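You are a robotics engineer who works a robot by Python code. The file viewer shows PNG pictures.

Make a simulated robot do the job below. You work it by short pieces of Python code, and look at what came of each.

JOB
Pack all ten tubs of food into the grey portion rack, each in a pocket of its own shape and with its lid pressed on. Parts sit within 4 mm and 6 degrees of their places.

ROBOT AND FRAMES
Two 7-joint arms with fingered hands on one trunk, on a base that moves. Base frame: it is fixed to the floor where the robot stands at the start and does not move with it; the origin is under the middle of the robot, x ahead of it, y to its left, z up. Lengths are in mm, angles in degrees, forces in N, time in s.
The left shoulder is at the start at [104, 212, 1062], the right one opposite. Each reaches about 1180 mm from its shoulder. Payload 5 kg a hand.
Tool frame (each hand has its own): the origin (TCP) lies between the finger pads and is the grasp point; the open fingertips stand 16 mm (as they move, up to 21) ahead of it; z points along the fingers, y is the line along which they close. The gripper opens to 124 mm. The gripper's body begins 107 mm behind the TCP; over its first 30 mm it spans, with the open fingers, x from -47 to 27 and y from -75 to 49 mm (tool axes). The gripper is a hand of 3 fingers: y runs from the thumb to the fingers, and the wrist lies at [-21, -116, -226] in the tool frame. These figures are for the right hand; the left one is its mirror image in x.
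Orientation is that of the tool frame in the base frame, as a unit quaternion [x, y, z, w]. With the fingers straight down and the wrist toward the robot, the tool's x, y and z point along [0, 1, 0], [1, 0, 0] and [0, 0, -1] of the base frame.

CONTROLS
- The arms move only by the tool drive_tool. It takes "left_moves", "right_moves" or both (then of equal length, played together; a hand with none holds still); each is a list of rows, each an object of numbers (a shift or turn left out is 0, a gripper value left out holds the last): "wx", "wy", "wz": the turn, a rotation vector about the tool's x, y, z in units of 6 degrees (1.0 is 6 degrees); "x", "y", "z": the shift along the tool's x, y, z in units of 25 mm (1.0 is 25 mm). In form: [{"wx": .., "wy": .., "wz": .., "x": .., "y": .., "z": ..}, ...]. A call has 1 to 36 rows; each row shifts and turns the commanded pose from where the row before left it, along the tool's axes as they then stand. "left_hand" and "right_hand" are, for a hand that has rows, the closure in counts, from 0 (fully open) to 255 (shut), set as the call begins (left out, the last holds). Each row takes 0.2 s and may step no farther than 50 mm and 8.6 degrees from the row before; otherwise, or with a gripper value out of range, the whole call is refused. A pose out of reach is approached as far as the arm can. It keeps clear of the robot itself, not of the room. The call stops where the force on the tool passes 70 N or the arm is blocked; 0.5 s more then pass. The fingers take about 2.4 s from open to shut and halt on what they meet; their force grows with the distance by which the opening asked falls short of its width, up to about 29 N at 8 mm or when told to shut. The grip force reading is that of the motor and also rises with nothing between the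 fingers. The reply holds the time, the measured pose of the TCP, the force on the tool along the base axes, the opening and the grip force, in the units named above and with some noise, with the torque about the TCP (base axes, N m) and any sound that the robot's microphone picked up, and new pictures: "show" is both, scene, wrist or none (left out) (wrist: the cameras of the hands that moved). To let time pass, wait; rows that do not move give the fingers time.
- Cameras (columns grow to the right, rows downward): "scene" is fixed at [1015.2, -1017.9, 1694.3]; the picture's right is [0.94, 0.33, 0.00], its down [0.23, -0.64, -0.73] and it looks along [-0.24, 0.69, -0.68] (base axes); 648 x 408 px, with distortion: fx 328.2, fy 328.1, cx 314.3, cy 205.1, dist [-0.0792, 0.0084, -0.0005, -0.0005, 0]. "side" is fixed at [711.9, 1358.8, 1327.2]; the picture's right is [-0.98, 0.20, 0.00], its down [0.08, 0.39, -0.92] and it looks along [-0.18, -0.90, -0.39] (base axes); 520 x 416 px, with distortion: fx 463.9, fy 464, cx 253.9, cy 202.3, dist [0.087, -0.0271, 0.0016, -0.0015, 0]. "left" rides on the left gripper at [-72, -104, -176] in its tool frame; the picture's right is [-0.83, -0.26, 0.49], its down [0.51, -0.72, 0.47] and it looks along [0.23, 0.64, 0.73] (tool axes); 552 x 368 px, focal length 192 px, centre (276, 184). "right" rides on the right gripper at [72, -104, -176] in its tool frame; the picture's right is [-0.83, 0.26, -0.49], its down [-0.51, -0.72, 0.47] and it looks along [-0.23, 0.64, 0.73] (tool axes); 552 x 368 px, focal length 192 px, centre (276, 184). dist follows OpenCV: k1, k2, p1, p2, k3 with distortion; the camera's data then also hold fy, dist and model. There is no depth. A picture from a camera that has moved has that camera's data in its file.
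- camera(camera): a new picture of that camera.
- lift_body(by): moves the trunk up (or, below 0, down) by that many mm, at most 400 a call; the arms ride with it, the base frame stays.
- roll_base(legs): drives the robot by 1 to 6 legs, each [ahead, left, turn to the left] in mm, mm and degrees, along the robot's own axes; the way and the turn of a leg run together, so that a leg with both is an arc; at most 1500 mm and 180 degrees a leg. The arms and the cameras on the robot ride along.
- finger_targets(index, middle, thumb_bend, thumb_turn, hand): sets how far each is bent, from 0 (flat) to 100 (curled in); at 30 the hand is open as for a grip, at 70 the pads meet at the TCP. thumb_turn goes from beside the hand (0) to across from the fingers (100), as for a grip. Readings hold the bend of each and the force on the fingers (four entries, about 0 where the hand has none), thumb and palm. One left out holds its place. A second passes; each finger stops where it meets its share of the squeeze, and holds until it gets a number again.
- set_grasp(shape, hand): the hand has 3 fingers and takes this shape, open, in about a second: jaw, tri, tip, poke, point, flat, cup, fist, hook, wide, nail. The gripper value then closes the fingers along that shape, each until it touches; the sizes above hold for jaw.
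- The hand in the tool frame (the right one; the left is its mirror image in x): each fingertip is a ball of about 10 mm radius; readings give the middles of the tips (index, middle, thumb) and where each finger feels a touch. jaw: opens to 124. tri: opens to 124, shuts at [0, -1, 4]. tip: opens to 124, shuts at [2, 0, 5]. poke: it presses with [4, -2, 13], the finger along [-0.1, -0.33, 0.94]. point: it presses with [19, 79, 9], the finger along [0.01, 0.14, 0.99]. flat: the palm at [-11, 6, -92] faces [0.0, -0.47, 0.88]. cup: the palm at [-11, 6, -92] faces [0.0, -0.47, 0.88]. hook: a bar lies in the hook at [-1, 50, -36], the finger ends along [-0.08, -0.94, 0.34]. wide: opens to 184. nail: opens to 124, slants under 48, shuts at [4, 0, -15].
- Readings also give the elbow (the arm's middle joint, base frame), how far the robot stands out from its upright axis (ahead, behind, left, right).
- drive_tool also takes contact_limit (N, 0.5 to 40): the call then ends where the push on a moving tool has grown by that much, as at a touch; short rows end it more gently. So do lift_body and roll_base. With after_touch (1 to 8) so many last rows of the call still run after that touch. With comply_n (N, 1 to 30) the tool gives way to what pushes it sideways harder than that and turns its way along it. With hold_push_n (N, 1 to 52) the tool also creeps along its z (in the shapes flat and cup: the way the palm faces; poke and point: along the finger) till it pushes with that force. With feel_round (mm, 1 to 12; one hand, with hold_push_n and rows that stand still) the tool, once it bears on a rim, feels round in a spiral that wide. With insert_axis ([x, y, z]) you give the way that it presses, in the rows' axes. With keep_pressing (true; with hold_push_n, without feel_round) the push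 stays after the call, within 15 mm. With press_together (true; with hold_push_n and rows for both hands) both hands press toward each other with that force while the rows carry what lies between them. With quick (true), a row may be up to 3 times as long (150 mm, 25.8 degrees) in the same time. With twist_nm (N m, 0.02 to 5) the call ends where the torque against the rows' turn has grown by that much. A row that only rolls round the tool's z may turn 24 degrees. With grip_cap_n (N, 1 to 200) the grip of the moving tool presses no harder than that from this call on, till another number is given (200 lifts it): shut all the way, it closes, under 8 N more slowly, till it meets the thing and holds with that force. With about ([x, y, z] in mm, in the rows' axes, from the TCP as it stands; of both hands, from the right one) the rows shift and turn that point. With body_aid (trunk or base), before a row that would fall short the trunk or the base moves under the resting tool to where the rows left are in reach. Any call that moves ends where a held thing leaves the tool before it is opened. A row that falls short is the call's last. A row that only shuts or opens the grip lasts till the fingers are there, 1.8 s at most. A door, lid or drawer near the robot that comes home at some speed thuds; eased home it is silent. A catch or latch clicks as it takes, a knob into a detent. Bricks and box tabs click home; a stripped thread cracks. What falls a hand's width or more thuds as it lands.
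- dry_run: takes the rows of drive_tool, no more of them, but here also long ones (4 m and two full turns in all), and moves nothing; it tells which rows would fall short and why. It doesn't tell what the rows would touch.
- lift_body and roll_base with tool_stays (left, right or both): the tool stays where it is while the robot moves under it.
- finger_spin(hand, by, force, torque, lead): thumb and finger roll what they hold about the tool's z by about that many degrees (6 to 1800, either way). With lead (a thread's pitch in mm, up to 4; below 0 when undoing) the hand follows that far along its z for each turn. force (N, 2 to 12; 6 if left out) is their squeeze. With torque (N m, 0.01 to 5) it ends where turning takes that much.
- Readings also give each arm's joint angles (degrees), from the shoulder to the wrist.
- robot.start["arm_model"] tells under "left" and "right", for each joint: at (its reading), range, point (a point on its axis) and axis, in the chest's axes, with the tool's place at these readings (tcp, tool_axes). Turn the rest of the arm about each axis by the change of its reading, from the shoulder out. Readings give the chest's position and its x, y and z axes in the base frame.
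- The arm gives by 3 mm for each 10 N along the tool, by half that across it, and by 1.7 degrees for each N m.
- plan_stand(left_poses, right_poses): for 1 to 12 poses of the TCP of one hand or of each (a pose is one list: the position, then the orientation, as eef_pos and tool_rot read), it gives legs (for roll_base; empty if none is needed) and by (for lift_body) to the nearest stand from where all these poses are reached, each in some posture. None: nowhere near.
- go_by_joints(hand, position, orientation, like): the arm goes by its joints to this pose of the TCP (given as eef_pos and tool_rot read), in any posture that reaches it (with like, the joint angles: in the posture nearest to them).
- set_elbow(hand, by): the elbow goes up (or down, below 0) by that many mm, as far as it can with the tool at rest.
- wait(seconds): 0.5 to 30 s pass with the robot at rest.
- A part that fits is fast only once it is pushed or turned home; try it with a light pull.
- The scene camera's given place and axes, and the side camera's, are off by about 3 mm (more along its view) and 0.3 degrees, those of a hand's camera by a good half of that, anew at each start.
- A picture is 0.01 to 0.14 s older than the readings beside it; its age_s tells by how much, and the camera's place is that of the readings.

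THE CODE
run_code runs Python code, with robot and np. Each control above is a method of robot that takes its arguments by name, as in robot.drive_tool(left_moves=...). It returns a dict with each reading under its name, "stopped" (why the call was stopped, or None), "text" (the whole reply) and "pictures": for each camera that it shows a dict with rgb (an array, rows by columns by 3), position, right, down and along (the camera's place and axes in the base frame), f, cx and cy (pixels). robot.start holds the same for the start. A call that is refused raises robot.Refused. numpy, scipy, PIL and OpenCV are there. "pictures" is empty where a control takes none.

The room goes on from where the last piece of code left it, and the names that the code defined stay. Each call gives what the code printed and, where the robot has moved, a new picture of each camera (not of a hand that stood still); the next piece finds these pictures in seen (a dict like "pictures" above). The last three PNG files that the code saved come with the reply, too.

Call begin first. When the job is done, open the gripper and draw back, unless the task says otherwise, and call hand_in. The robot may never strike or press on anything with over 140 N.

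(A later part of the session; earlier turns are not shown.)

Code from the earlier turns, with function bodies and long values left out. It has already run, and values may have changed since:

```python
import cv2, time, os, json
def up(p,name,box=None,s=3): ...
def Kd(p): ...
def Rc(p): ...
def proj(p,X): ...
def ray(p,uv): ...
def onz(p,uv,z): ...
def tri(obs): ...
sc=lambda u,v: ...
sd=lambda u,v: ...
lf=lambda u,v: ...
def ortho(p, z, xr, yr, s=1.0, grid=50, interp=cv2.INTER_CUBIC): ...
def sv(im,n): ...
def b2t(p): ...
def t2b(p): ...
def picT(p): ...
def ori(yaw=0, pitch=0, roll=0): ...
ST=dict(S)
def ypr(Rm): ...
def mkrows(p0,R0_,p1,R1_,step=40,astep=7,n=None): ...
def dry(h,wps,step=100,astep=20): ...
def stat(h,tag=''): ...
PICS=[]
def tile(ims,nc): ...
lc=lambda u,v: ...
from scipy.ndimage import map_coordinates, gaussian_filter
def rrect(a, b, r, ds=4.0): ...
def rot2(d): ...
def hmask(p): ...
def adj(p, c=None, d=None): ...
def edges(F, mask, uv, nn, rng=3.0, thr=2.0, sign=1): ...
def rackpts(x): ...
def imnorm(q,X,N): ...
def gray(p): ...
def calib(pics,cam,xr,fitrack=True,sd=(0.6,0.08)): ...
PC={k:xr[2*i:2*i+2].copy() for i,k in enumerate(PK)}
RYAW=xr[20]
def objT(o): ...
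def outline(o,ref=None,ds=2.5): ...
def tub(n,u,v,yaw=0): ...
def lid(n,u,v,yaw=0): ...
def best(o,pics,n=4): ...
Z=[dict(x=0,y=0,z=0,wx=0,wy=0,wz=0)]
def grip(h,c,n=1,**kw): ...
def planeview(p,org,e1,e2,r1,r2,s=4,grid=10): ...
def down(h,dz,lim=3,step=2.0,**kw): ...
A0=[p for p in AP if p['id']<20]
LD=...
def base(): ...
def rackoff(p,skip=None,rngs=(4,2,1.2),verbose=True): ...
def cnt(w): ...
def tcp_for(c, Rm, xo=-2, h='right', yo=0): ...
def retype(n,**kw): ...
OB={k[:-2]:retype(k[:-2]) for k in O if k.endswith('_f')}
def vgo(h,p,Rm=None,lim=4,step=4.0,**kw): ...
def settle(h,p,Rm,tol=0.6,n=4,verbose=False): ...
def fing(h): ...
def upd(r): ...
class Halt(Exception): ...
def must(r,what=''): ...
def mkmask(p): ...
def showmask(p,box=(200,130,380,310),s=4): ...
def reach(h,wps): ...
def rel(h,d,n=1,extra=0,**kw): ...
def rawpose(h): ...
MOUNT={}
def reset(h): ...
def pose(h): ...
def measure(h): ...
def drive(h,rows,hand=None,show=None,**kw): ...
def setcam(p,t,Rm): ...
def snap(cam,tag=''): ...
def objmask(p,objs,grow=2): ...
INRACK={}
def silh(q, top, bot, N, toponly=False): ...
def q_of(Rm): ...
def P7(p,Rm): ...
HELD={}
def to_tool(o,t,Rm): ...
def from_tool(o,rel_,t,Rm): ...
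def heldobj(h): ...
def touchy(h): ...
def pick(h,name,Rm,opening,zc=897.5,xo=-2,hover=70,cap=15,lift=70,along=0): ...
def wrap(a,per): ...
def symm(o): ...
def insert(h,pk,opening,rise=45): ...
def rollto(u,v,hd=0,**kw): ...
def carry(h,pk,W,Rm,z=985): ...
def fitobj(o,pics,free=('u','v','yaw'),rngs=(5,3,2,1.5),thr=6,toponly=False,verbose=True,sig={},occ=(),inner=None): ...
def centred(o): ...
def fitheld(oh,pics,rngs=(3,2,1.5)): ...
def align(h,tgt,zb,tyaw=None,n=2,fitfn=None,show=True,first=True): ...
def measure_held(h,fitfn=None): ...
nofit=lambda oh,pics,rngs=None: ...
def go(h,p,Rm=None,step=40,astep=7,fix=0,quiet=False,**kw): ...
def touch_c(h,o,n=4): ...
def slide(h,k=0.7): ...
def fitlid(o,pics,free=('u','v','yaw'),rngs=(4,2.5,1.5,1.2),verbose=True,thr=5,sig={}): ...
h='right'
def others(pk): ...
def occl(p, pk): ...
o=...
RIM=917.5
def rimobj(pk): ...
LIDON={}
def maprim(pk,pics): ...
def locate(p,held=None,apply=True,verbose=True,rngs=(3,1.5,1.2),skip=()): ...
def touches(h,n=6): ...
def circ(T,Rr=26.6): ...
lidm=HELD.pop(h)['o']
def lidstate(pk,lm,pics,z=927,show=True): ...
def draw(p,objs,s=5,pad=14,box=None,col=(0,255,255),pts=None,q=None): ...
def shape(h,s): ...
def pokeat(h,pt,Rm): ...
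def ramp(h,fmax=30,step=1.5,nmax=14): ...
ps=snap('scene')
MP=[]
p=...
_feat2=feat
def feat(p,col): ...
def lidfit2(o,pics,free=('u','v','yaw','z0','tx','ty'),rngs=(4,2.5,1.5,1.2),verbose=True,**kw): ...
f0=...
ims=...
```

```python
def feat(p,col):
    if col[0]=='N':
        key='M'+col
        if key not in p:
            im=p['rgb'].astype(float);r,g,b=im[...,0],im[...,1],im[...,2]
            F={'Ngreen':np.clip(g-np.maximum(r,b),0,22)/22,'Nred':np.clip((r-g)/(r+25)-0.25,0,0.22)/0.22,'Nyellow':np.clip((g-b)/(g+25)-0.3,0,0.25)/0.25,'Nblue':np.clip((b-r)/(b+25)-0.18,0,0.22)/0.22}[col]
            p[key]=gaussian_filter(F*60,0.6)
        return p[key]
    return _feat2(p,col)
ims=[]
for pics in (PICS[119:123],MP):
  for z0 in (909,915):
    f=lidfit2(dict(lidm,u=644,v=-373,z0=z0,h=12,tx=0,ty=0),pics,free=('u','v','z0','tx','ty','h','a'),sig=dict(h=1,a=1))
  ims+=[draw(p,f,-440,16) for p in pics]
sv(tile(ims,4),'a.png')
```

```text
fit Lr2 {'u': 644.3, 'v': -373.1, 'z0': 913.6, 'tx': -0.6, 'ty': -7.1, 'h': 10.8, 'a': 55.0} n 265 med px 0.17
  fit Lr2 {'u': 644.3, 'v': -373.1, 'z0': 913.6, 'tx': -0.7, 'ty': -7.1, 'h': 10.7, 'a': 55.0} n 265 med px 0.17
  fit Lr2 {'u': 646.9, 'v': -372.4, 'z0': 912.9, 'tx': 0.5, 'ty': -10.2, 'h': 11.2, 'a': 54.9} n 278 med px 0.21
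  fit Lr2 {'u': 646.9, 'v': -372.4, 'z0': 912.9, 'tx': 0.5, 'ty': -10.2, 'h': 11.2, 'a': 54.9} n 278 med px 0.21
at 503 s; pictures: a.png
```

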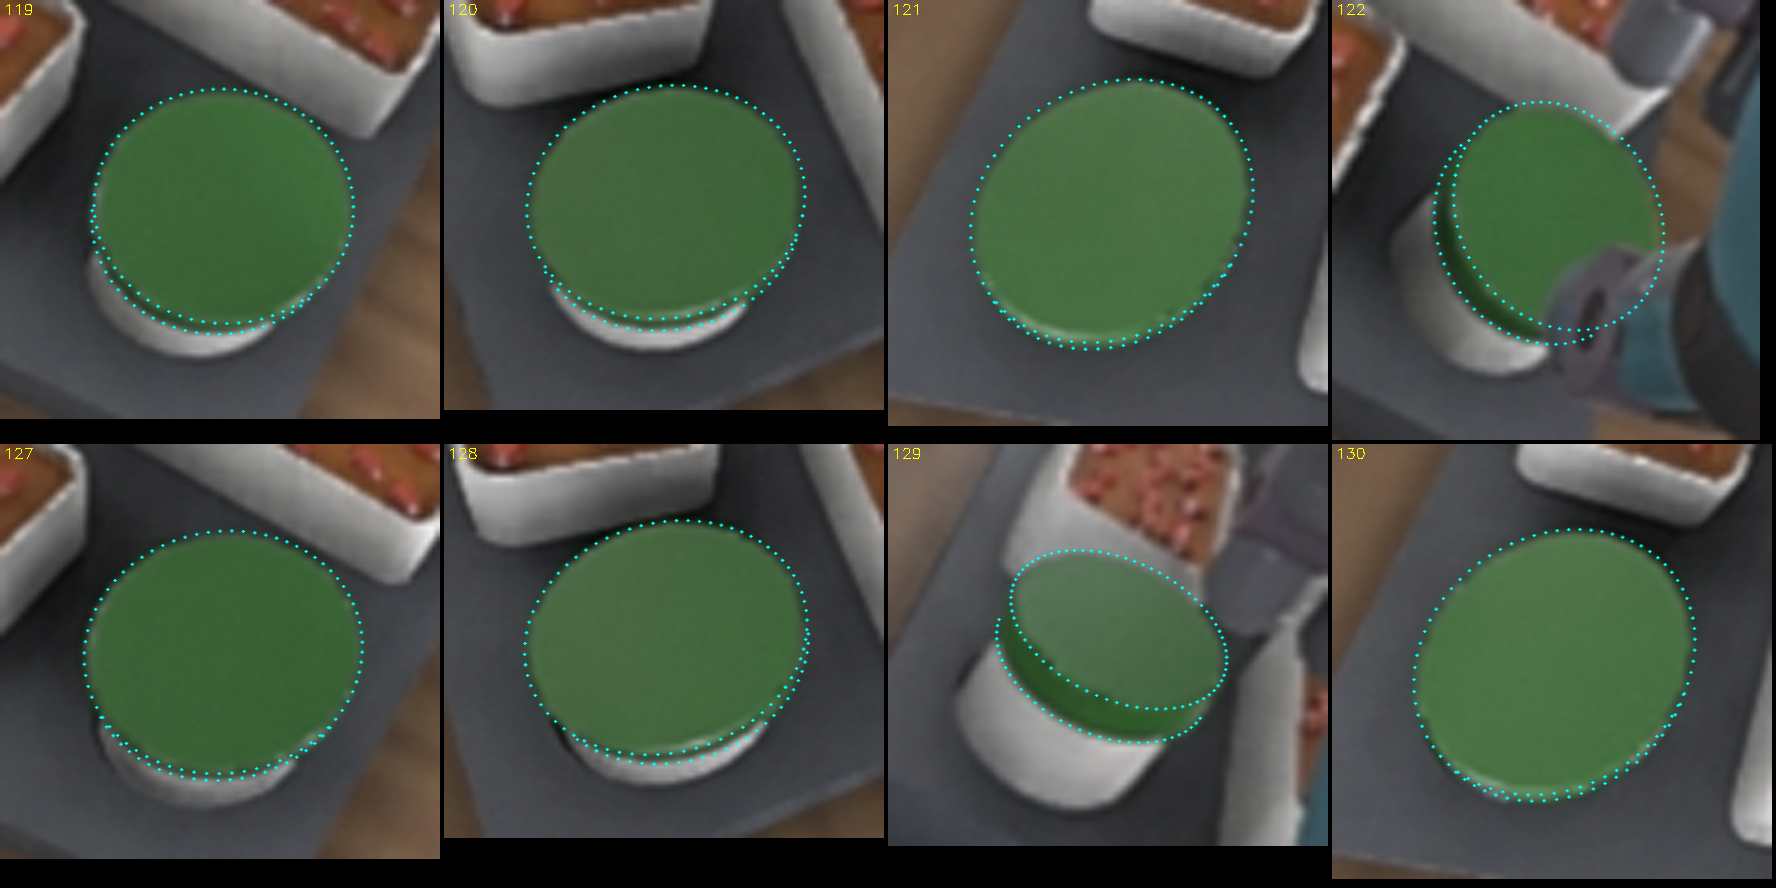

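```python
lo=dict(f,a=53.4,b=53.4,r=26.7,h=11.5,name='Lr2')
Ro,to=objT(lo);c=to+Ro@[0,0,5.0];Rg=ori(0,-10);print('tool z',Rg[:,2],'lid normal',Ro[:,2])
g=tcp_for(c,Rg,-4,h,-1.0)
reach(h,[(g+[0,0,45],Rg),(g,Rg)])
must(go(h,g+[0,0,45],Rg,hand=cnt(62)));p=snap(h);locate(p,skip=('r3',))
must(go(h,g+[0,0,24],Rg));p=snap(h);locate(p,skip=('r3',))
must(vgo(h,g,Rg,lim=3,step=2));stat(h);fing(h)
p1=snap(h);locate(p1,skip=('r3',))
grip(h,255,1,grip_cap_n=10);drive(h,Z*3);stat(h);fing(h);p2=snap(h)
sv(tile([draw(p,lo,-600,20) for p in(p1,p2)],2),'a.png')
```

```text
tool z [ 0.17  0.   -0.98] lid normal [-0.18 -0.01  0.98]
 right p [ 647.4 -369.5  966.7] ypr [ -0.3 -10.2   0.4] F [ 0.2 -0.2 -0.2] w 61.6 gf 0.2 stop None
  locate d [-0.59  0.02  0.11  0.24 -0.09 -0.01] n [117, 70, 360] med 0.11
 right p [ 646.2 -367.7  946.5] ypr [  0.1 -10.   -0.1] F [-0.5  0.6 -0.6] w 61.6 gf 0.1 stop None
  locate d [-0.31  0.52 -0.43  0.01  0.09  0.22] n [108, 58, 343] med 0.12
 right p [ 646.4 -368.7  922.7] ypr [ -0. -10.  -0.] F [ 0.1 -0.1  0.4] w 61.6 gf 0.1 stop None
  tips [[7.6, 39.7, 4.9], [-15.4, 41.3, 4.7], [-0.1, -41.9, 3.8]] ff [0.1, 0.1, 0.0, 0.0, 0.1, 0.0] touch None
  locate d [ 0.93 -0.07 -0.36 -0.06  0.16  0.25] n [99, 55, 332] med 0.10
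 right p [ 647.3 -368.8  922.4] ypr [ 0.3 -9.8 -0.1] F [ 0.8 -0.1 -0.2] w 43.3 gf 10.1 stop None
  tips [[8.1, 28.4, 4.6], [-17.0, 27.8, 4.9], [0.0, -38.2, 3.8]] ff [5.8, 4.6, 0.1, 0.0, 9.9, 0.1] touch [[5.7, 21.3, 4.8], [-12.7, 21.2, 5.6], [-1.4, -29.9, 3.0]]
at 512 s; pictures: scene, right, side, a.png
```

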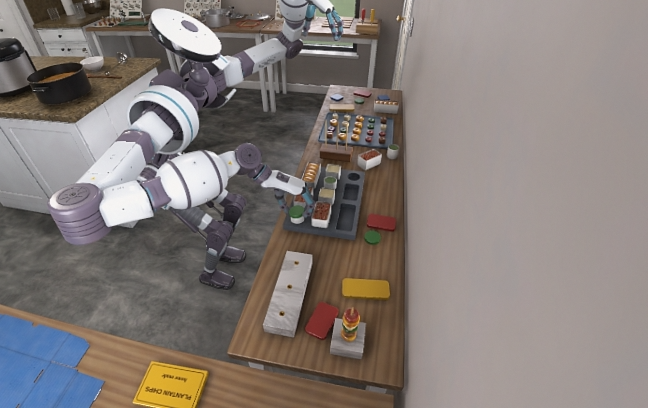

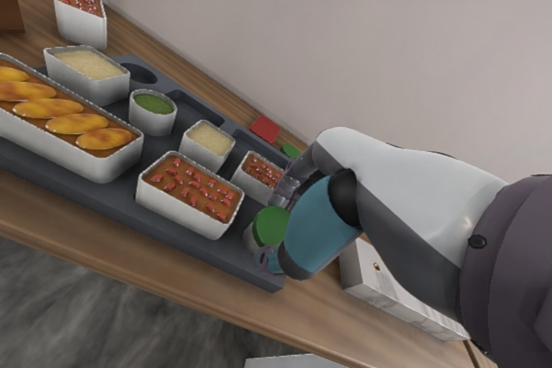

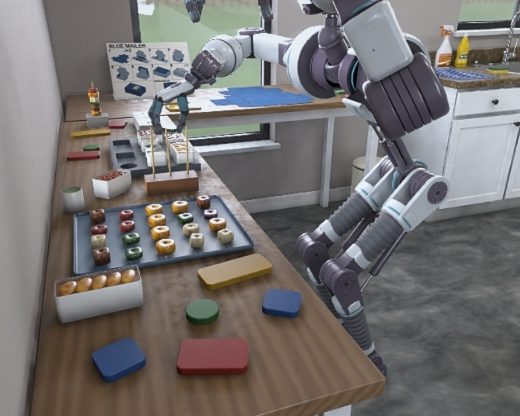

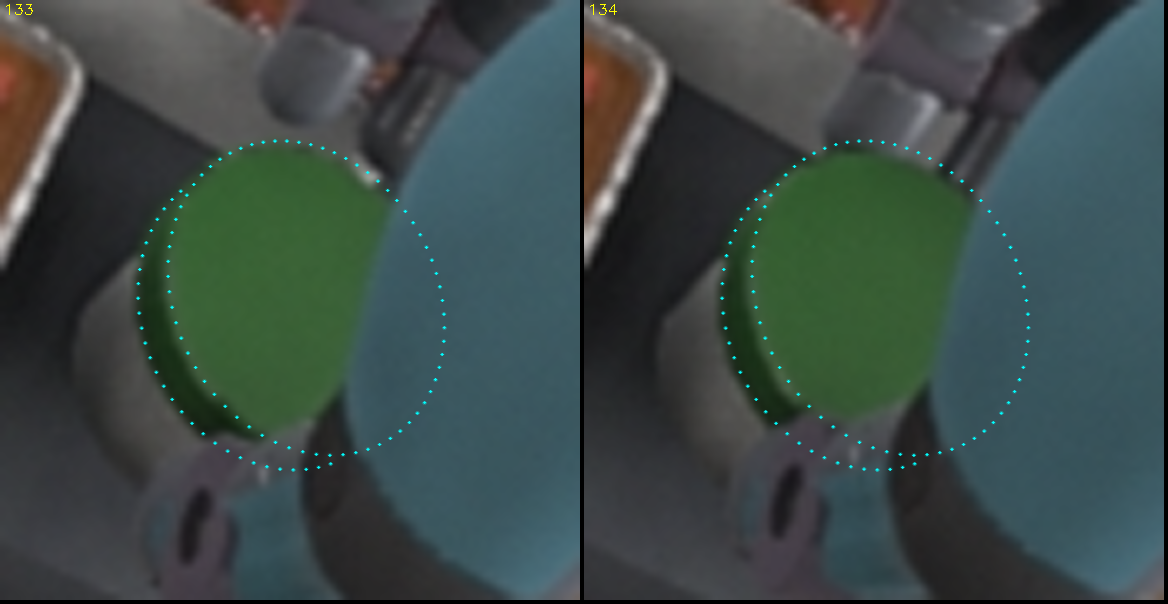

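```python
t,Rt=pose(h);HELD[h]=dict(o=lo,rel=to_tool(lo,t,Rt),name='Lr2')
must(go(h,t+[0,0,7],step=2));p1=snap(h);ps1=snap('scene');fing(h)
must(go(h,t+[0,0,14],step=2));p2=snap(h);ps2=snap('scene');fing(h)
sv(tile([cv2.resize(q['rgb'][185:235,275:325],None,fx=12,fy=12,interpolation=cv2.INTER_CUBIC) for q in(ps1,ps2)]+[cv2.resize(p['rgb'][185:285,215:315],None,fx=6,fy=6,interpolation=cv2.INTER_CUBIC) for p in (p1,p2)],2),'a.png')
```

```text
right p [ 647.2 -369.   929.5] ypr [ 0.3 -9.8 -0.1] F [-0.8 -0.6  0.4] w 43.3 gf 9.7 stop None
  tips [[8.1, 28.4, 4.6], [-17.0, 27.8, 4.9], [0.0, -38.2, 3.8]] ff [5.6, 4.6, 0.0, 0.0, 10.0, 0.0] touch [[6.1, 20.7, 5.3], [-13.0, 21.3, 4.6], [-0.8, -29.8, 3.0]]
 right p [ 647.2 -368.5  936.4] ypr [ 0.3 -9.8 -0.1] F [ 0.4 -0.5 -0.6] w 43.4 gf 10.2 stop None
  tips [[8.1, 28.4, 4.6], [-17.0, 27.8, 4.9], [0.0, -38.2, 3.8]] ff [5.9, 4.6, 0.0, 0.1, 10.3, 0.0] touch [[6.2, 21.3, 5.2], [-12.9, 21.2, 4.2], [-0.7, -29.8, 3.0]]
at 515 s; pictures: scene, right, side, a.png
```

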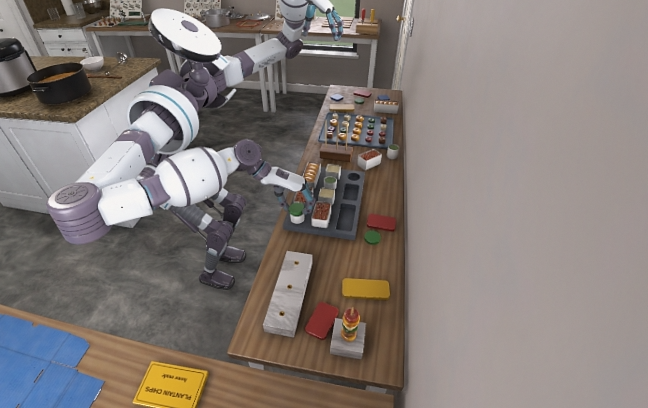

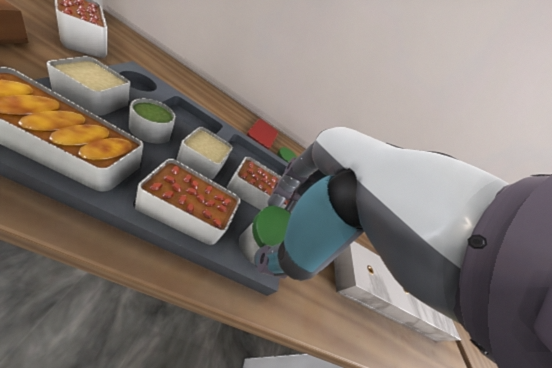

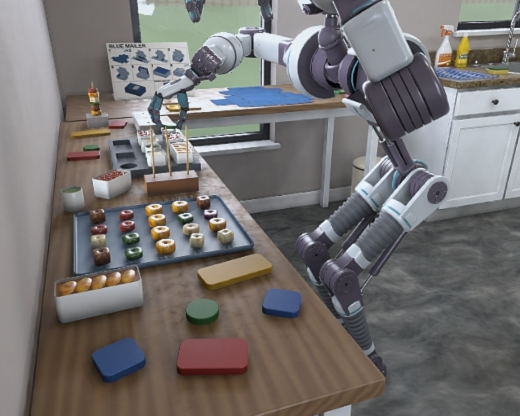

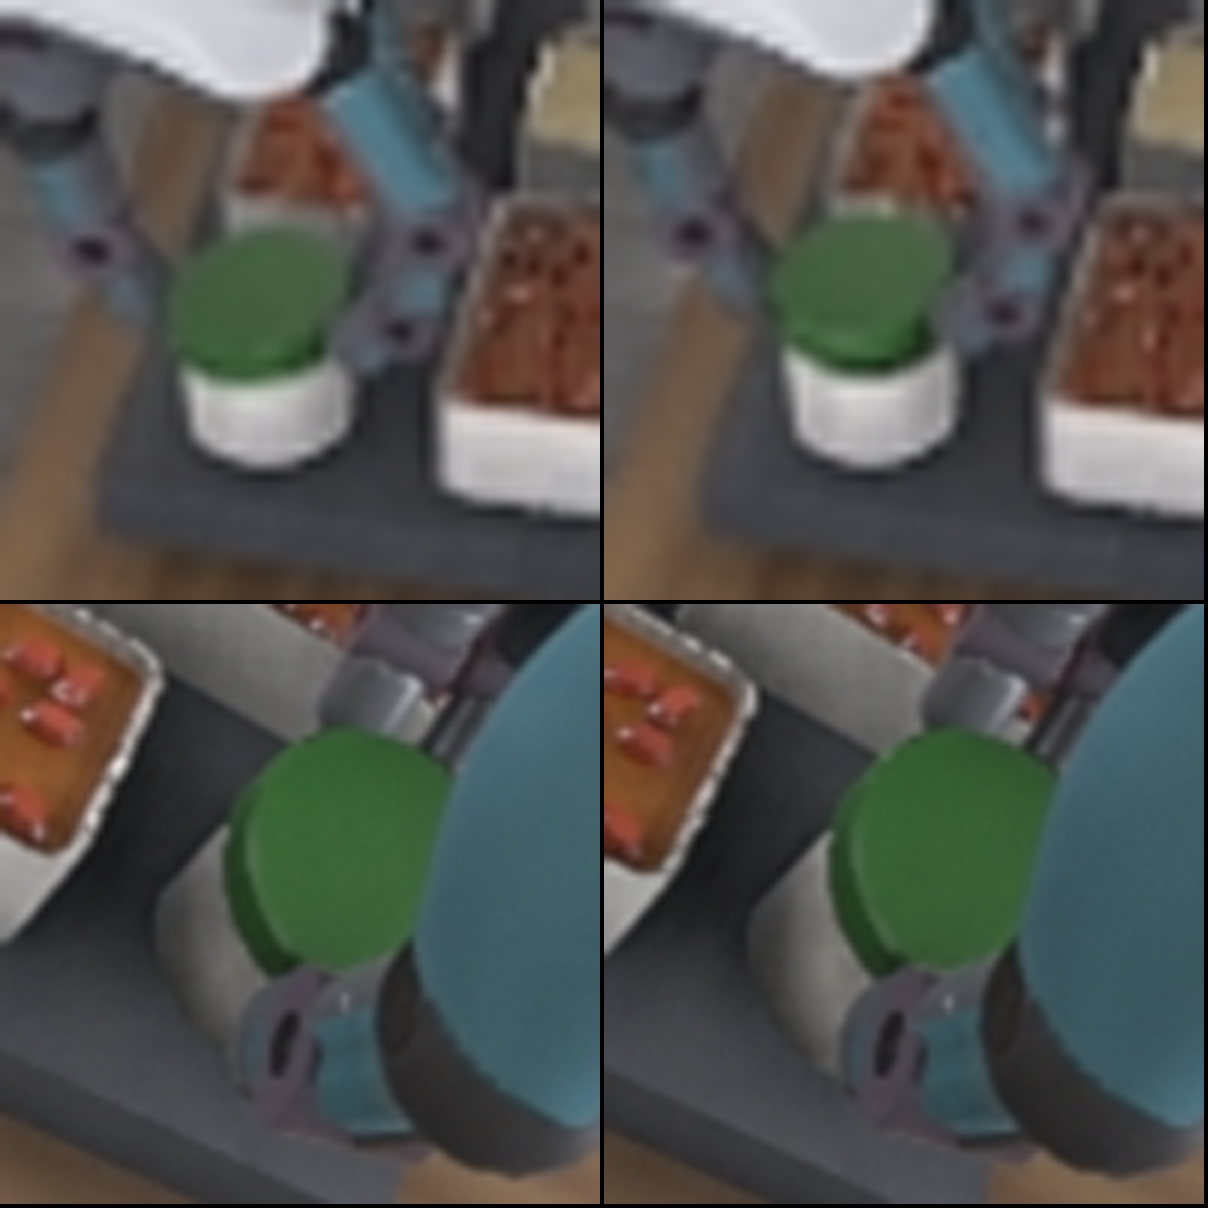

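```python
def nadir(h,pk,yaw=0,z=975):
    Rm=ori(yaw);t=np.array([*PC[pk],0])-Rm@MOUNT[h][0];t[2]=z;return t,Rm
must(go(h,pose(h)[0]+[0,0,30],step=15));MP=[]
for q,Q in [nadir(h,'r3',0),((680,-430,970),ori(0))]:
    must(go(h,q,Q,quiet=True));p=snap(h);locate(p,held=heldobj(h),skip=('r3',));MP.append(p)
maprim('r3',MP)
T=touches(h);print(T,circ(T))
for p in MP:
    f=lidfit2(dict(from_tool(lo,HELD[h]['rel'],*p['tool']),a=54.5,b=54.5,r=27.25),[p],free=('u','v'),rngs=(3,2,1.5),verbose=False);print(np.round(to_tool(f,*p['tool'])[1],1),f['n'],round(f['med'],2))
    f=lidfit2(dict(from_tool(lo,HELD[h]['rel'],*p['tool']),a=54.5,b=54.5,r=27.25),[p],free=('u','v','z0','tx','ty'),rngs=(3,2,1.5),verbose=False,sig=dict(z0=1.5,tx=3,ty=3));print('   ',np.round(to_tool(f,*p['tool'])[1],1),f['n'],round(f['med'],2),round(f['tx'],1),round(f['ty'],1))
print(HELD[h]['rel'])
sv(tile([draw(MP[0],rimobj('r3'),-600,12),draw(p,f,-600,12),draw(p,f,-600,12,col=None)],3),'a.png')
```

```text
right p [ 646.9 -367.9  966.6] ypr [ 0.3 -9.8 -0.1] F [-0.4  0.8 -0.5] w 43.6 gf 9.4 stop None
  locate d [-0.21 -1.35 -0.89 -0.09  0.01 -0.2 ] n [255, 140, 205] med 0.12
  locate d [ 0.2  -0.92 -0.59 -0.07  0.01  0.06] n [217, 118, 325] med 0.09
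r3 off [ 0.2 -0.8  0. ] n 121 med 0.15
[[  6.15  21.25   4.85]
 [-11.85  21.9    5.  ]
 [ -0.7  -29.9    3.1 ]] (array([-3.74, -3.45]), array([0.01, 0.02, 0.02]))
[-4.7 -3.2  9.3] 20 0.12
    [-4.7 -3.2  9.4] 21 0.08 0.1 0.3
[-4.5 -3.2  9.3] 20 0.22
    [-4.7 -3.1  9.5] 21 0.19 -0.7 0.6
(array([[-0.01,  1.  , -0.01],
       [ 1.  ,  0.01, -0.01],
       [-0.01, -0.01, -1.  ]]), array([-3.63, -2.06,  9.29]))
at 521 s; pictures: scene, right, side, a.png
```

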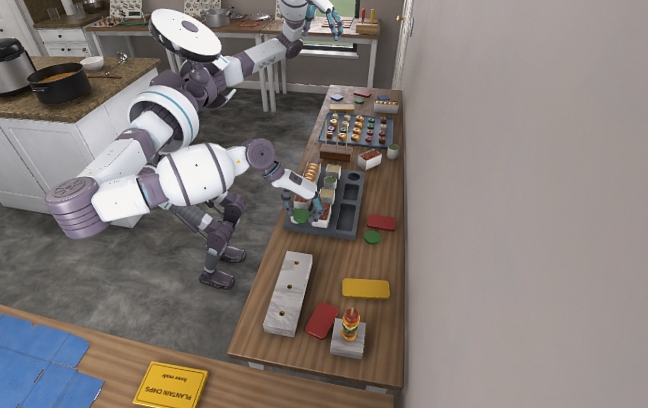

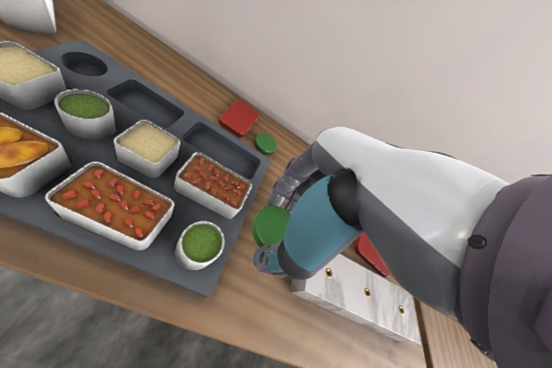

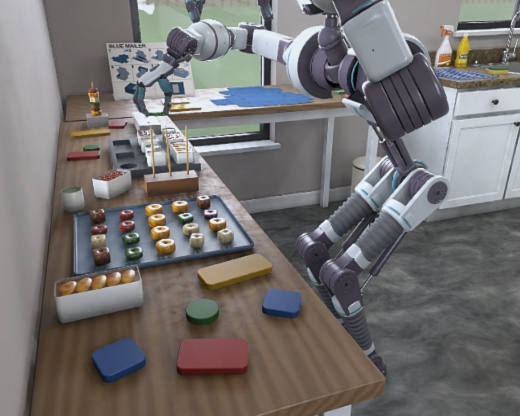

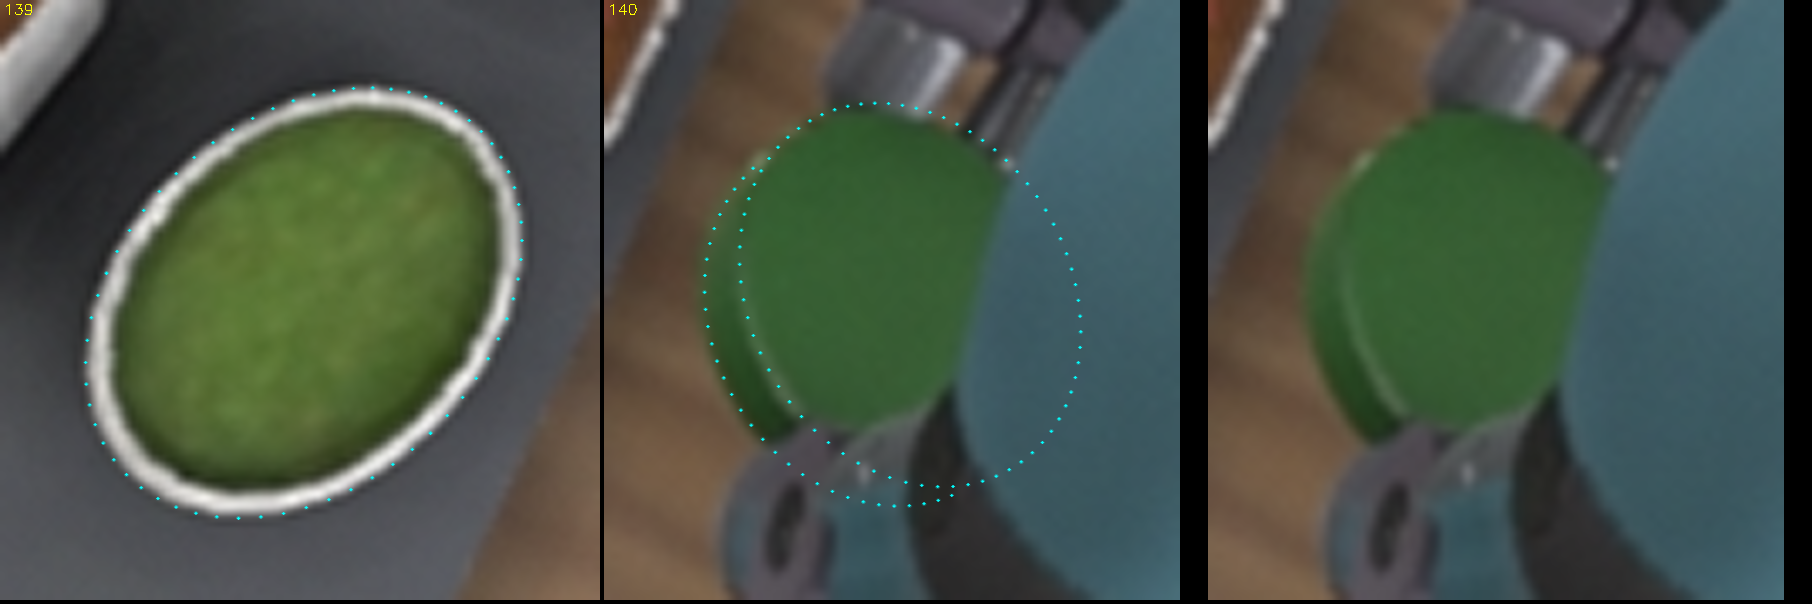

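```python
Rflat=np.array([[0,1,0],[1,0,0],[0,0,-1.]])
HELD[h]['rel']=(Rflat,np.array([-4.1,-3.35,9.3]))
drive(h,Z*2,grip_cap_n=15);fing(h)
tg=(INRACK['r3']['u'],INRACK['r3']['v'])
must(go(h,(650,-369,960),ori(0)))
align(h,tg,RIM+4,fitfn=nofit,show=False,n=3)
def creep(h,step=0.7,nmax=20,fmax=6,zmin=RIM-12):
    for i in range(nmax):
        t,Rm=pose(h);r=drive(h,mkrows(t,Rm,t+[0,0,-step],Rm,n=1)+Z*4)
        F=b2t(r.get(h+'_mean force',r[h+'_contact_force']));o=heldobj(h);zr=(rawpose(h)[0]+rawpose(h)[1]@HELD[h]['rel'][1])[2]
        print('  zb est %.1f raw %.1f'%(o['z0'],zr),'F',np.round(F,1),'T',np.round(b2t(ST[h+'_torque']),2),'w',ST[h+'_grip_width'])
        if F[2]>fmax or r['stopped'] or zr<zmin: break
creep(h,0.8,16,6);fing(h)
```

```text
tips [[8.9, 28.2, 5.1], [-16.1, 27.9, 4.8], [1.1, -37.3, 4.5]] ff [8.1, 5.2, 0.1, 0.0, 13.8, 0.0] touch [[7.2, 22.4, 5.2], [-11.2, 22.2, 5.4], [0.0, -28.5, 2.1]]
 right p [ 650.  -369.4  959.9] ypr [ 0. -0.  0.] F [ 0.5 -0.2 -0.4] w 42.1 gf 15.3 stop None
  locate d [ 0.04 -0.47 -0.4   0.2   0.04  0.01] n [125, 61, 335] med 0.12
  in hand [-4.1 -3.4  0.4] touch [-3.6 51. ] err [-0.1  0.   0.2]
  locate d [ 0.22 -1.36 -1.07 -0.17 -0.08 -0.04] n [127, 64, 333] med 0.10
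  in hand [-4.1 -3.4  0.4] touch [-4.1 51.7] err [ 0.2 -1.4  0.2]
  locate d [-0.02 -0.15 -0.21  0.22 -0.03  0.02] n [126, 61, 335] med 0.11
  in hand [-4.1 -3.4  0.4] touch [-3.9 53.3] err [-0.2 -0.1  0.2]
  zb est 920.9 raw 921.7 F [0.1 0.1 0. ] T [-0.01 -0.01 -0.01] w 42.0
  zb est 920.1 raw 920.2 F [ 0.   0.  -0.2] T [0.01 0.03 0.02] w 42.8
  zb est 919.2 raw 918.5 F [ 0.1 -0.1  0.1] T [ 0.03 -0.    0.  ] w 42.8
  zb est 918.4 raw 918.5 F [ 0.1 -0.   0.4] T [-0.01  0.01  0.01] w 42.8
  zb est 917.8 raw 919.1 F [ 0.4 -0.5 -0.1] T [0.   0.01 0.02] w 42.9
  zb est 916.9 raw 916.3 F [0.1 0.2 0.1] T [0.02 0.02 0.01] w 42.9
  zb est 916.2 raw 916.9 F [-0.2 -0.   0.5] T [ 0.03  0.03 -0.01] w 42.9
  zb est 915.4 raw 915.4 F [-0.1 -0.1  0. ] T [ 0.01 -0.01  0.  ] w 42.9
  zb est 914.6 raw 914.1 F [-0.  -0.1  0.1] T [-0.02  0.01 -0.02] w 42.9
  zb est 913.8 raw 913.9 F [-0.3 -0.4 -0.1] T [-0.02  0.    0.05] w 42.9
  zb est 912.9 raw 912.5 F [-0.3  0.  -0.1] T [0.01 0.01 0.01] w 42.9
  zb est 912.3 raw 913.2 F [0.3 0.3 0.2] T [0.03 0.02 0.03] w 42.9
  zb est 911.5 raw 912.1 F [ 0.4  0.1 -0.3] T [ 0.03 -0.01  0.02] w 42.9
  zb est 910.7 raw 912.1 F [-0.1  0.   0.2] T [ 0.01 -0.03  0.02] w 42.9
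  zb est 910.1 raw 911.0 F [ 0.2 -0.3  0.5] T [-0.02 -0.03 -0.03] w 42.9
  zb est 909.3 raw 910.8 F [-0.2 -0.1  2.2] T [-0.06 -0.06  0.02] w 42.9
  tips [[8.9, 28.2, 5.1], [-16.1, 27.9, 4.8], [0.1, -37.9, 5.1]] ff [8.7, 8.2, 0.1, 0.0, 15.7, 0.1] touch [[6.1, 21.0, 4.2], [-12.7, 20.9, 4.4], [-1.0, -29.5, 2.8]]
at 543 s; pictures: scene, right, side
```

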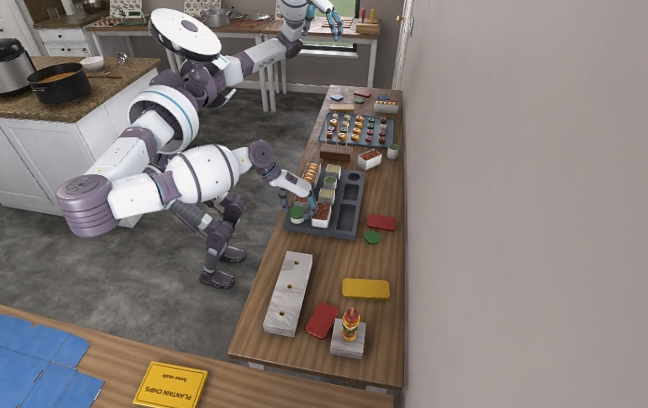

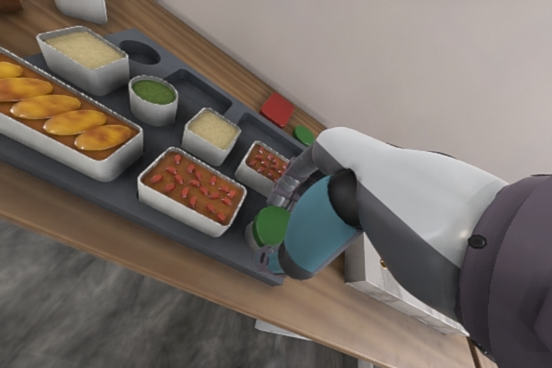

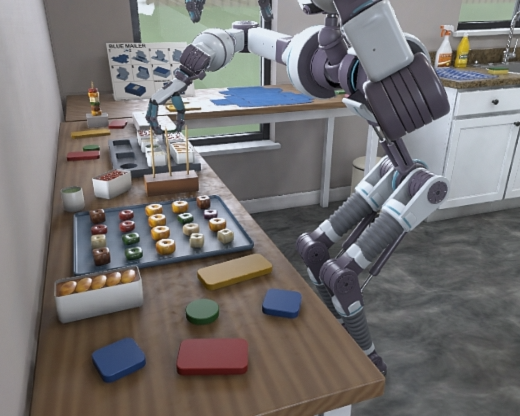

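```python
creep(h,0.8,10,16,zmin=900);fing(h);p=snap(h);up(p,'a.png',(215,185,315,285),7)
```

```text
>> heard: snap
  zb est 908.9 raw 911.2 F [-1.  -0.8  4.9] T [-0.02 -0.11  0.01] w 42.9
  zb est 908.1 raw 911.0 F [-0.9 -0.8  6.3] T [-0.02 -0.14 -0.01] w 42.9
  zb est 907.9 raw 910.8 F [-0.8 -0.7  8. ] T [ 0.   -0.14 -0.06] w 42.9
  zb est 910.7 raw 910.7 F [-0.8 -0.8  8.6] T [-0.07 -0.16 -0.05] w 42.9
  zb est 909.8 raw 909.7 F [-1.7 -0.9  8.8] T [-0.03 -0.15 -0.04] w 42.9
  zb est 909.2 raw 909.4 F [-2.3 -1.5 10.5] T [-0.03 -0.09  0.  ] w 43.0
  zb est 908.4 raw 909.2 F [-1.  -1.6 10.5] T [-0.03 -0.11  0.01] w 43.0
  zb est 907.9 raw 908.8 F [-0.2 -3.2 12.9] T [-0.02 -0.1  -0.07] w 43.0
  zb est 907.1 raw 908.6 F [-0.6 -2.2 14.7] T [-0.04 -0.1  -0.01] w 43.0
  zb est 906.3 raw 908.6 F [-0.5 -2.2 14.8] T [-0.06 -0.08  0.  ] w 43.0
  tips [[8.2, 26.8, 4.2], [-16.3, 28.0, 4.4], [0.1, -37.9, 5.1]] ff [8.9, 9.4, 0.1, 0.0, 16.3, 0.0] touch [[6.1, 20.9, 4.0], [-13.8, 22.0, 3.9], [-1.1, -29.9, 3.4]]
at 554 s; pictures: scene, side, a.png
```

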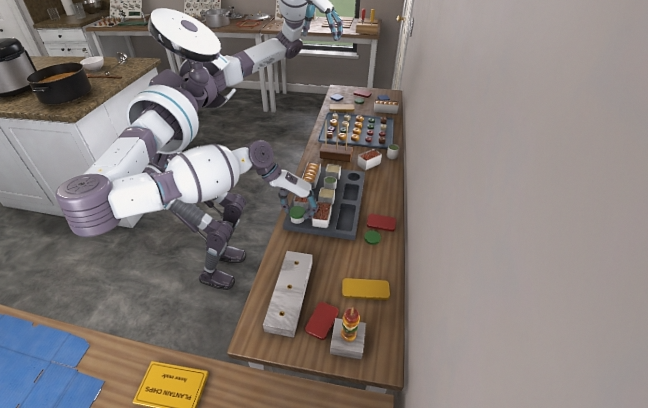

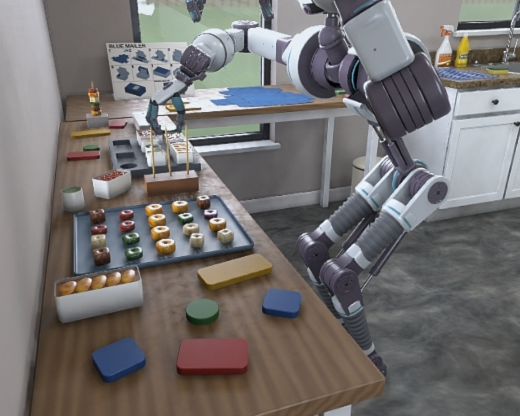

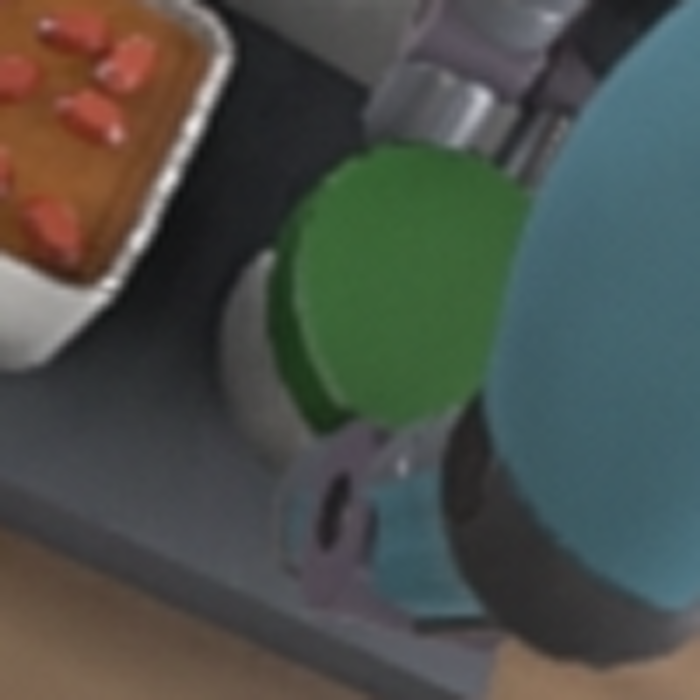

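```python
rel(h,(0,0,5),n=5,extra=3);stat(h);reset(h);p1=snap(h);z0=rawpose(h)[0][2]
rel(h,(0,0,8),n=6,extra=6);stat(h);print(ST.get(h+'_mean force'));p2=snap(h);ps=snap('scene')
r=vgo(h,pose(h)[0]+[0,0,-14],lim=5,step=1);stat(h)
grip(h,cnt(60),2);fing(h);HELD.pop(h)
must(vgo(h,pose(h)[0]+[0,0,24],lim=5,step=4));must(go(h,pose(h)[0]+[0,0,30]))
sv(tile([cv2.resize(p['rgb'][185:285,215:315],None,fx=6,fy=6,interpolation=cv2.INTER_CUBIC) for p in (p1,p2)]+[cv2.resize(ps['rgb'][185:235,275:325],None,fx=12,fy=12,interpolation=cv2.INTER_CUBIC)],3),'b.png')
MP=[]
for q,Q in [((660,-470,965),ori(0)),((660,-450,960),ori(90,-20))]:
    must(go(h,q,Q,quiet=True));p=snap(h);locate(p,skip=('r3',));MP.append(p)
LA={'r':dict(a=55,b=55,r=27.5),'s':dict(a=61,b=61,r=12.5),'m':dict(a=61,b=99,r=12.5),'l':dict(a=61,b=137,r=12.5)}
def lidstate(pk,pics,z=909,show=True):
    o=dict(LD[pk[0]],name=pk,u=INRACK[pk]['u'],v=INRACK[pk]['v'],yaw=INRACK[pk]['yaw'],z0=z,h=11.2,tx=0,ty=0);o.update(LA[pk[0]])
    f=lidfit2(o,pics,verbose=False,occ=[v for k,v in LIDON.items() if k!=pk and v['col']==o['col']])
    print(pk,'lid bottom z %.1f'%f['z0'],'off pocket',np.round([f['u'],f['v']]-PC[pk],1),'yaw %.1f tilt %.1f %.1f n %d med %.2f'%(f['yaw']-RYAW,f['tx'],f['ty'],f['n'],f['med']))
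    if show: sv(tile([draw(p,f,-440,16) for p in pics]+[draw(p,f,-440,16,col=None) for p in pics],len(pics)),'a.png')
    return f
f=lidstate('r3',MP)
```

```text
right p [ 649.8 -367.   920. ] ypr [ 0.1  0.  -0.1] F [-0.2  0.   4.9] w 42.5 gf 15.1 stop None
 right p [ 650.8 -369.4  922. ] ypr [0.1 0.3 0. ] F [ 0.3  0.3 -0.8] w 41.9 gf 15.2 stop None
[-0.14, 0.0, -0.84]
 right p [ 650.  -367.1  920.1] ypr [0.1 0.3 0. ] F [-0.6  0.1  1.2] w 42.1 gf 14.6 stop stopped in row 9 (right hand): the force on the tool changed by as much as was asked; the commanded pose now lies on the row's line, as far along as the tool got
  tips [[8.4, 38.6, 6.2], [-15.6, 40.9, 3.6], [0.1, -40.2, 3.9]] ff [0.1, 7.5, 0.1, 0.0, 0.0, 0.0] touch [None, [-14.8, 55.6, 2.6], None]
 right p [ 648.9 -368.   974. ] ypr [-0.1  0.2  0. ] F [-0.1 -0.2 -0.7] w 60.1 gf 0.1 stop None
  locate d [ 0.47 -1.64 -1.18 -0.09  0.05  0.15] n [204, 115, 247] med 0.09
  locate d [-0.69 -1.03 -1.21 -0.23  0.09  0.21] n [12, 0, 92] med 0.17
r3 lid bottom z 909.1 off pocket [ 0.9 -0.3] yaw 0.0 tilt -0.7 0.7 n 142 med 0.13
at 569 s; pictures: scene, right, side, b.png, a.png
```

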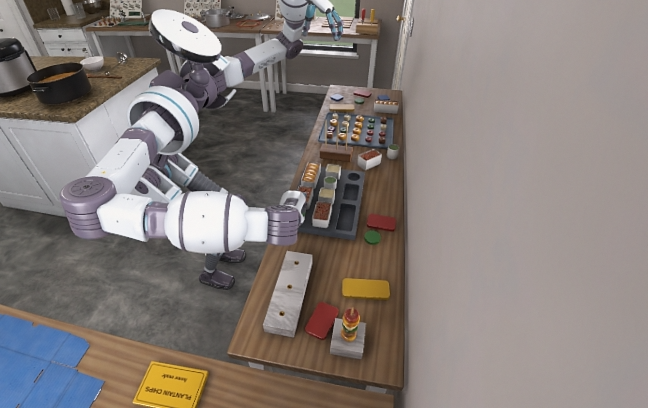

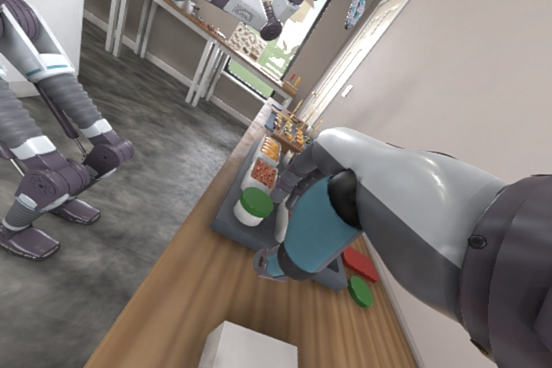

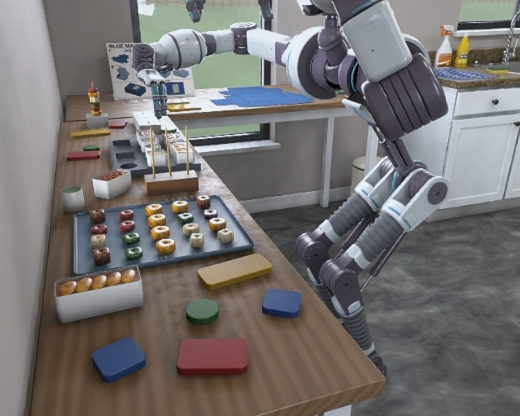

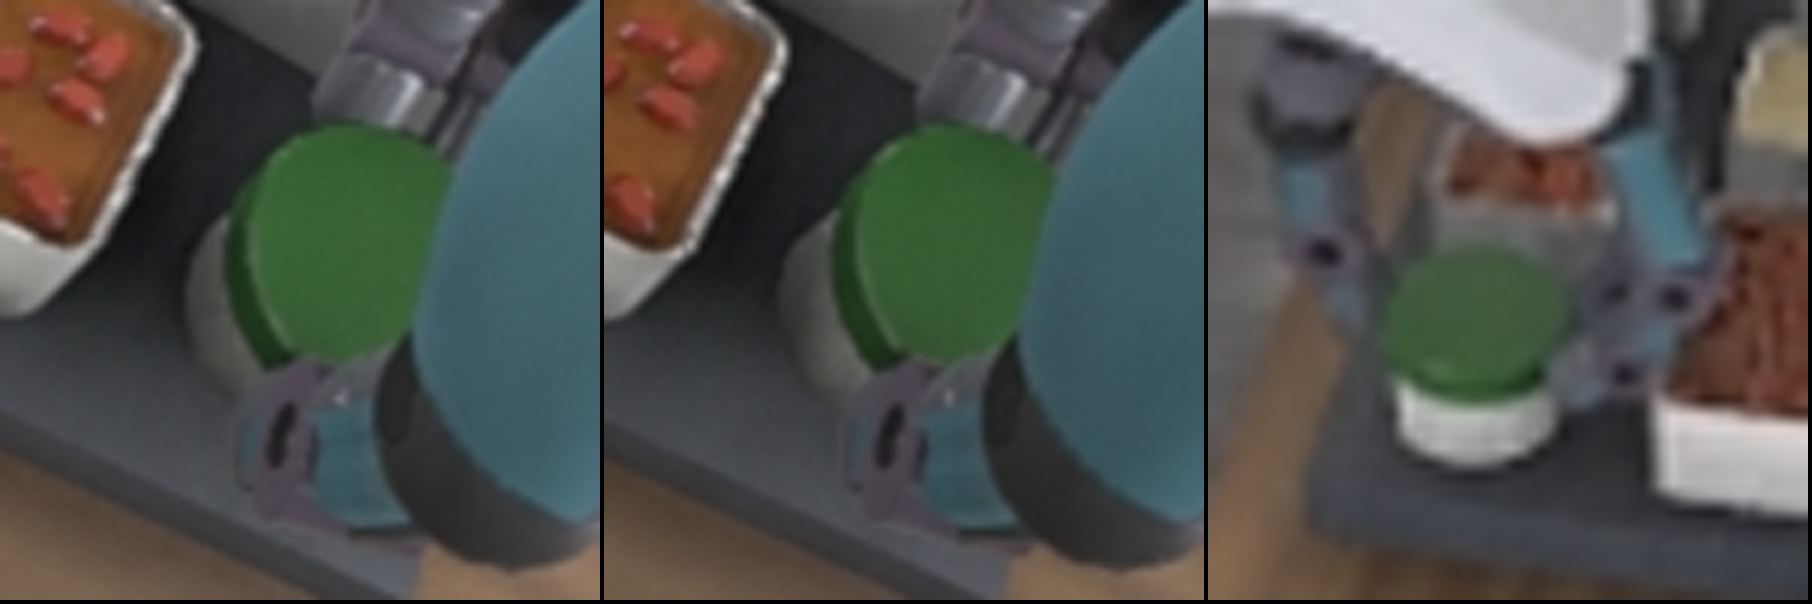

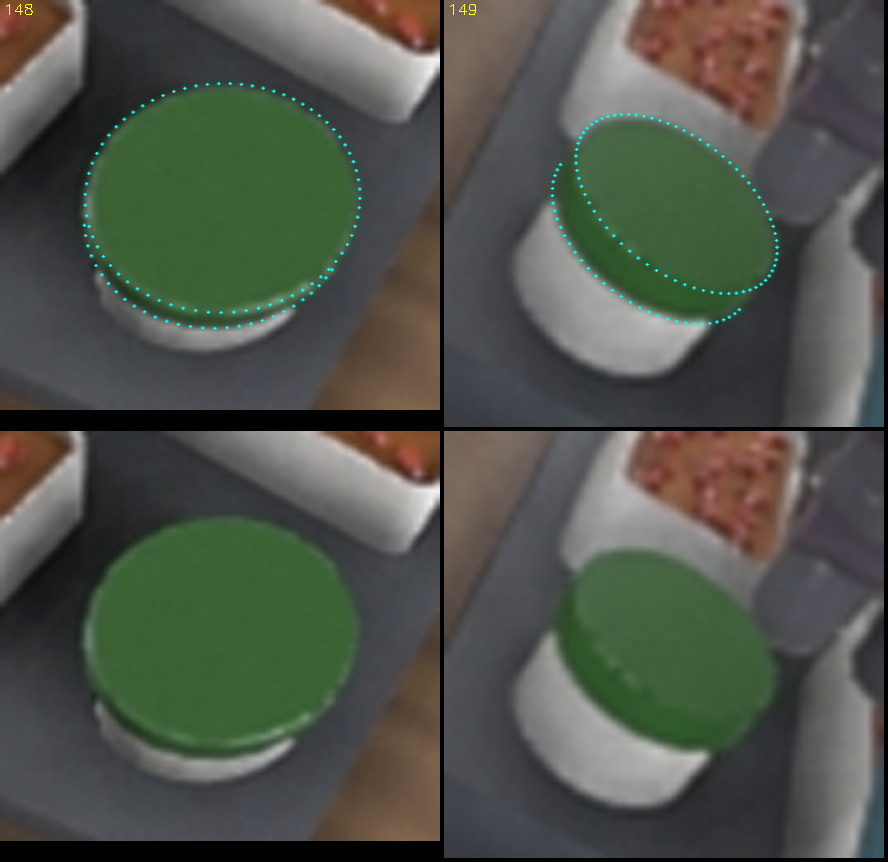

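```python
LIDON['r3']=dict(f,tx=0,ty=0,h=11.5,**{k:LD['r'][k] for k in 'abr'})
must(go(h,(700,-480,1030),ori(70),hand=cnt(76)));MP=[]
for q,Q in [((860,-560,1040),ori(70)),((935,-600,1010),ori(90))]:
    reach(h,[(q,Q)]);must(go(h,q,Q));p=snap(h);MP.append(p);print(ST['right_joint angles'],b2t(ST['right_elbow']))
o=OB['Ll1']
f=lidfit2(dict(o,h=11.5),MP,free=('u','v','yaw','a','b','r'));f2=fitlid(o,MP,free=('u','v','yaw','a','b','r'))
for p in MP: lidfit2(dict(f),[p],free=('u','v','yaw','a','b'))
sv(tile([draw(p,f,-800,12) for p in MP],2),'a.png');sv(np.repeat(np.clip(feat(MP[1],'Nyellow')*4,0,255).astype('u1')[...,None],3,2),'b.png')
```

```text
right p [ 700.8 -482.3 1030.3] ypr [69.8 -0.1  0. ] F [0.1 0.5 0.3] w 74.6 gf 0.0 stop None
 right p [ 858.8 -557.5 1041.8] ypr [70.  0.  0.] F [ 0.2 -0.1  0.1] w 74.6 gf 0.0 stop None
[-26.3, 124.6, 53.0, 60.5, 145.6, -77.1, -75.0] [ 397.12 -635.58 1266.8 ]
Traceback (most recent call last):
  File "code70", line 5, in <module>
    reach(h,[(q,Q)]);must(go(h,q,Q));p=snap(h);MP.append(p);print(ST['right_joint angles'],b2t(ST['right_elbow']))
    ~~~~~^^^^^^^^^^^
  File "code25", line 27, in reach
    if not t.startswith('every'): raise Halt(t)
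                                  ^^^^^^^^^^^^^
Halt: right hand would fall short: row 1 (row 1: joint 2 at its end (1 is at the shoulder); short by 21.0 mm and 4.0 degrees; no clear posture reaches the last pose from here; it does with the base 71.0 mm ahead and -71.0 to the left; it does with the tool turned by [4.0, -30.0, 0.0] degrees about the base axes; with body_aid the robot looks for a place from which the rows are in reach)
right fingertips at the last pose, as now bent (base frame): [[993.0, -422.0, 1004.0], [1017.0, -419.0, 1004.0], [1015.0, -516.0, 1004.0]]
at 573 s; pictures: scene, right, side
```

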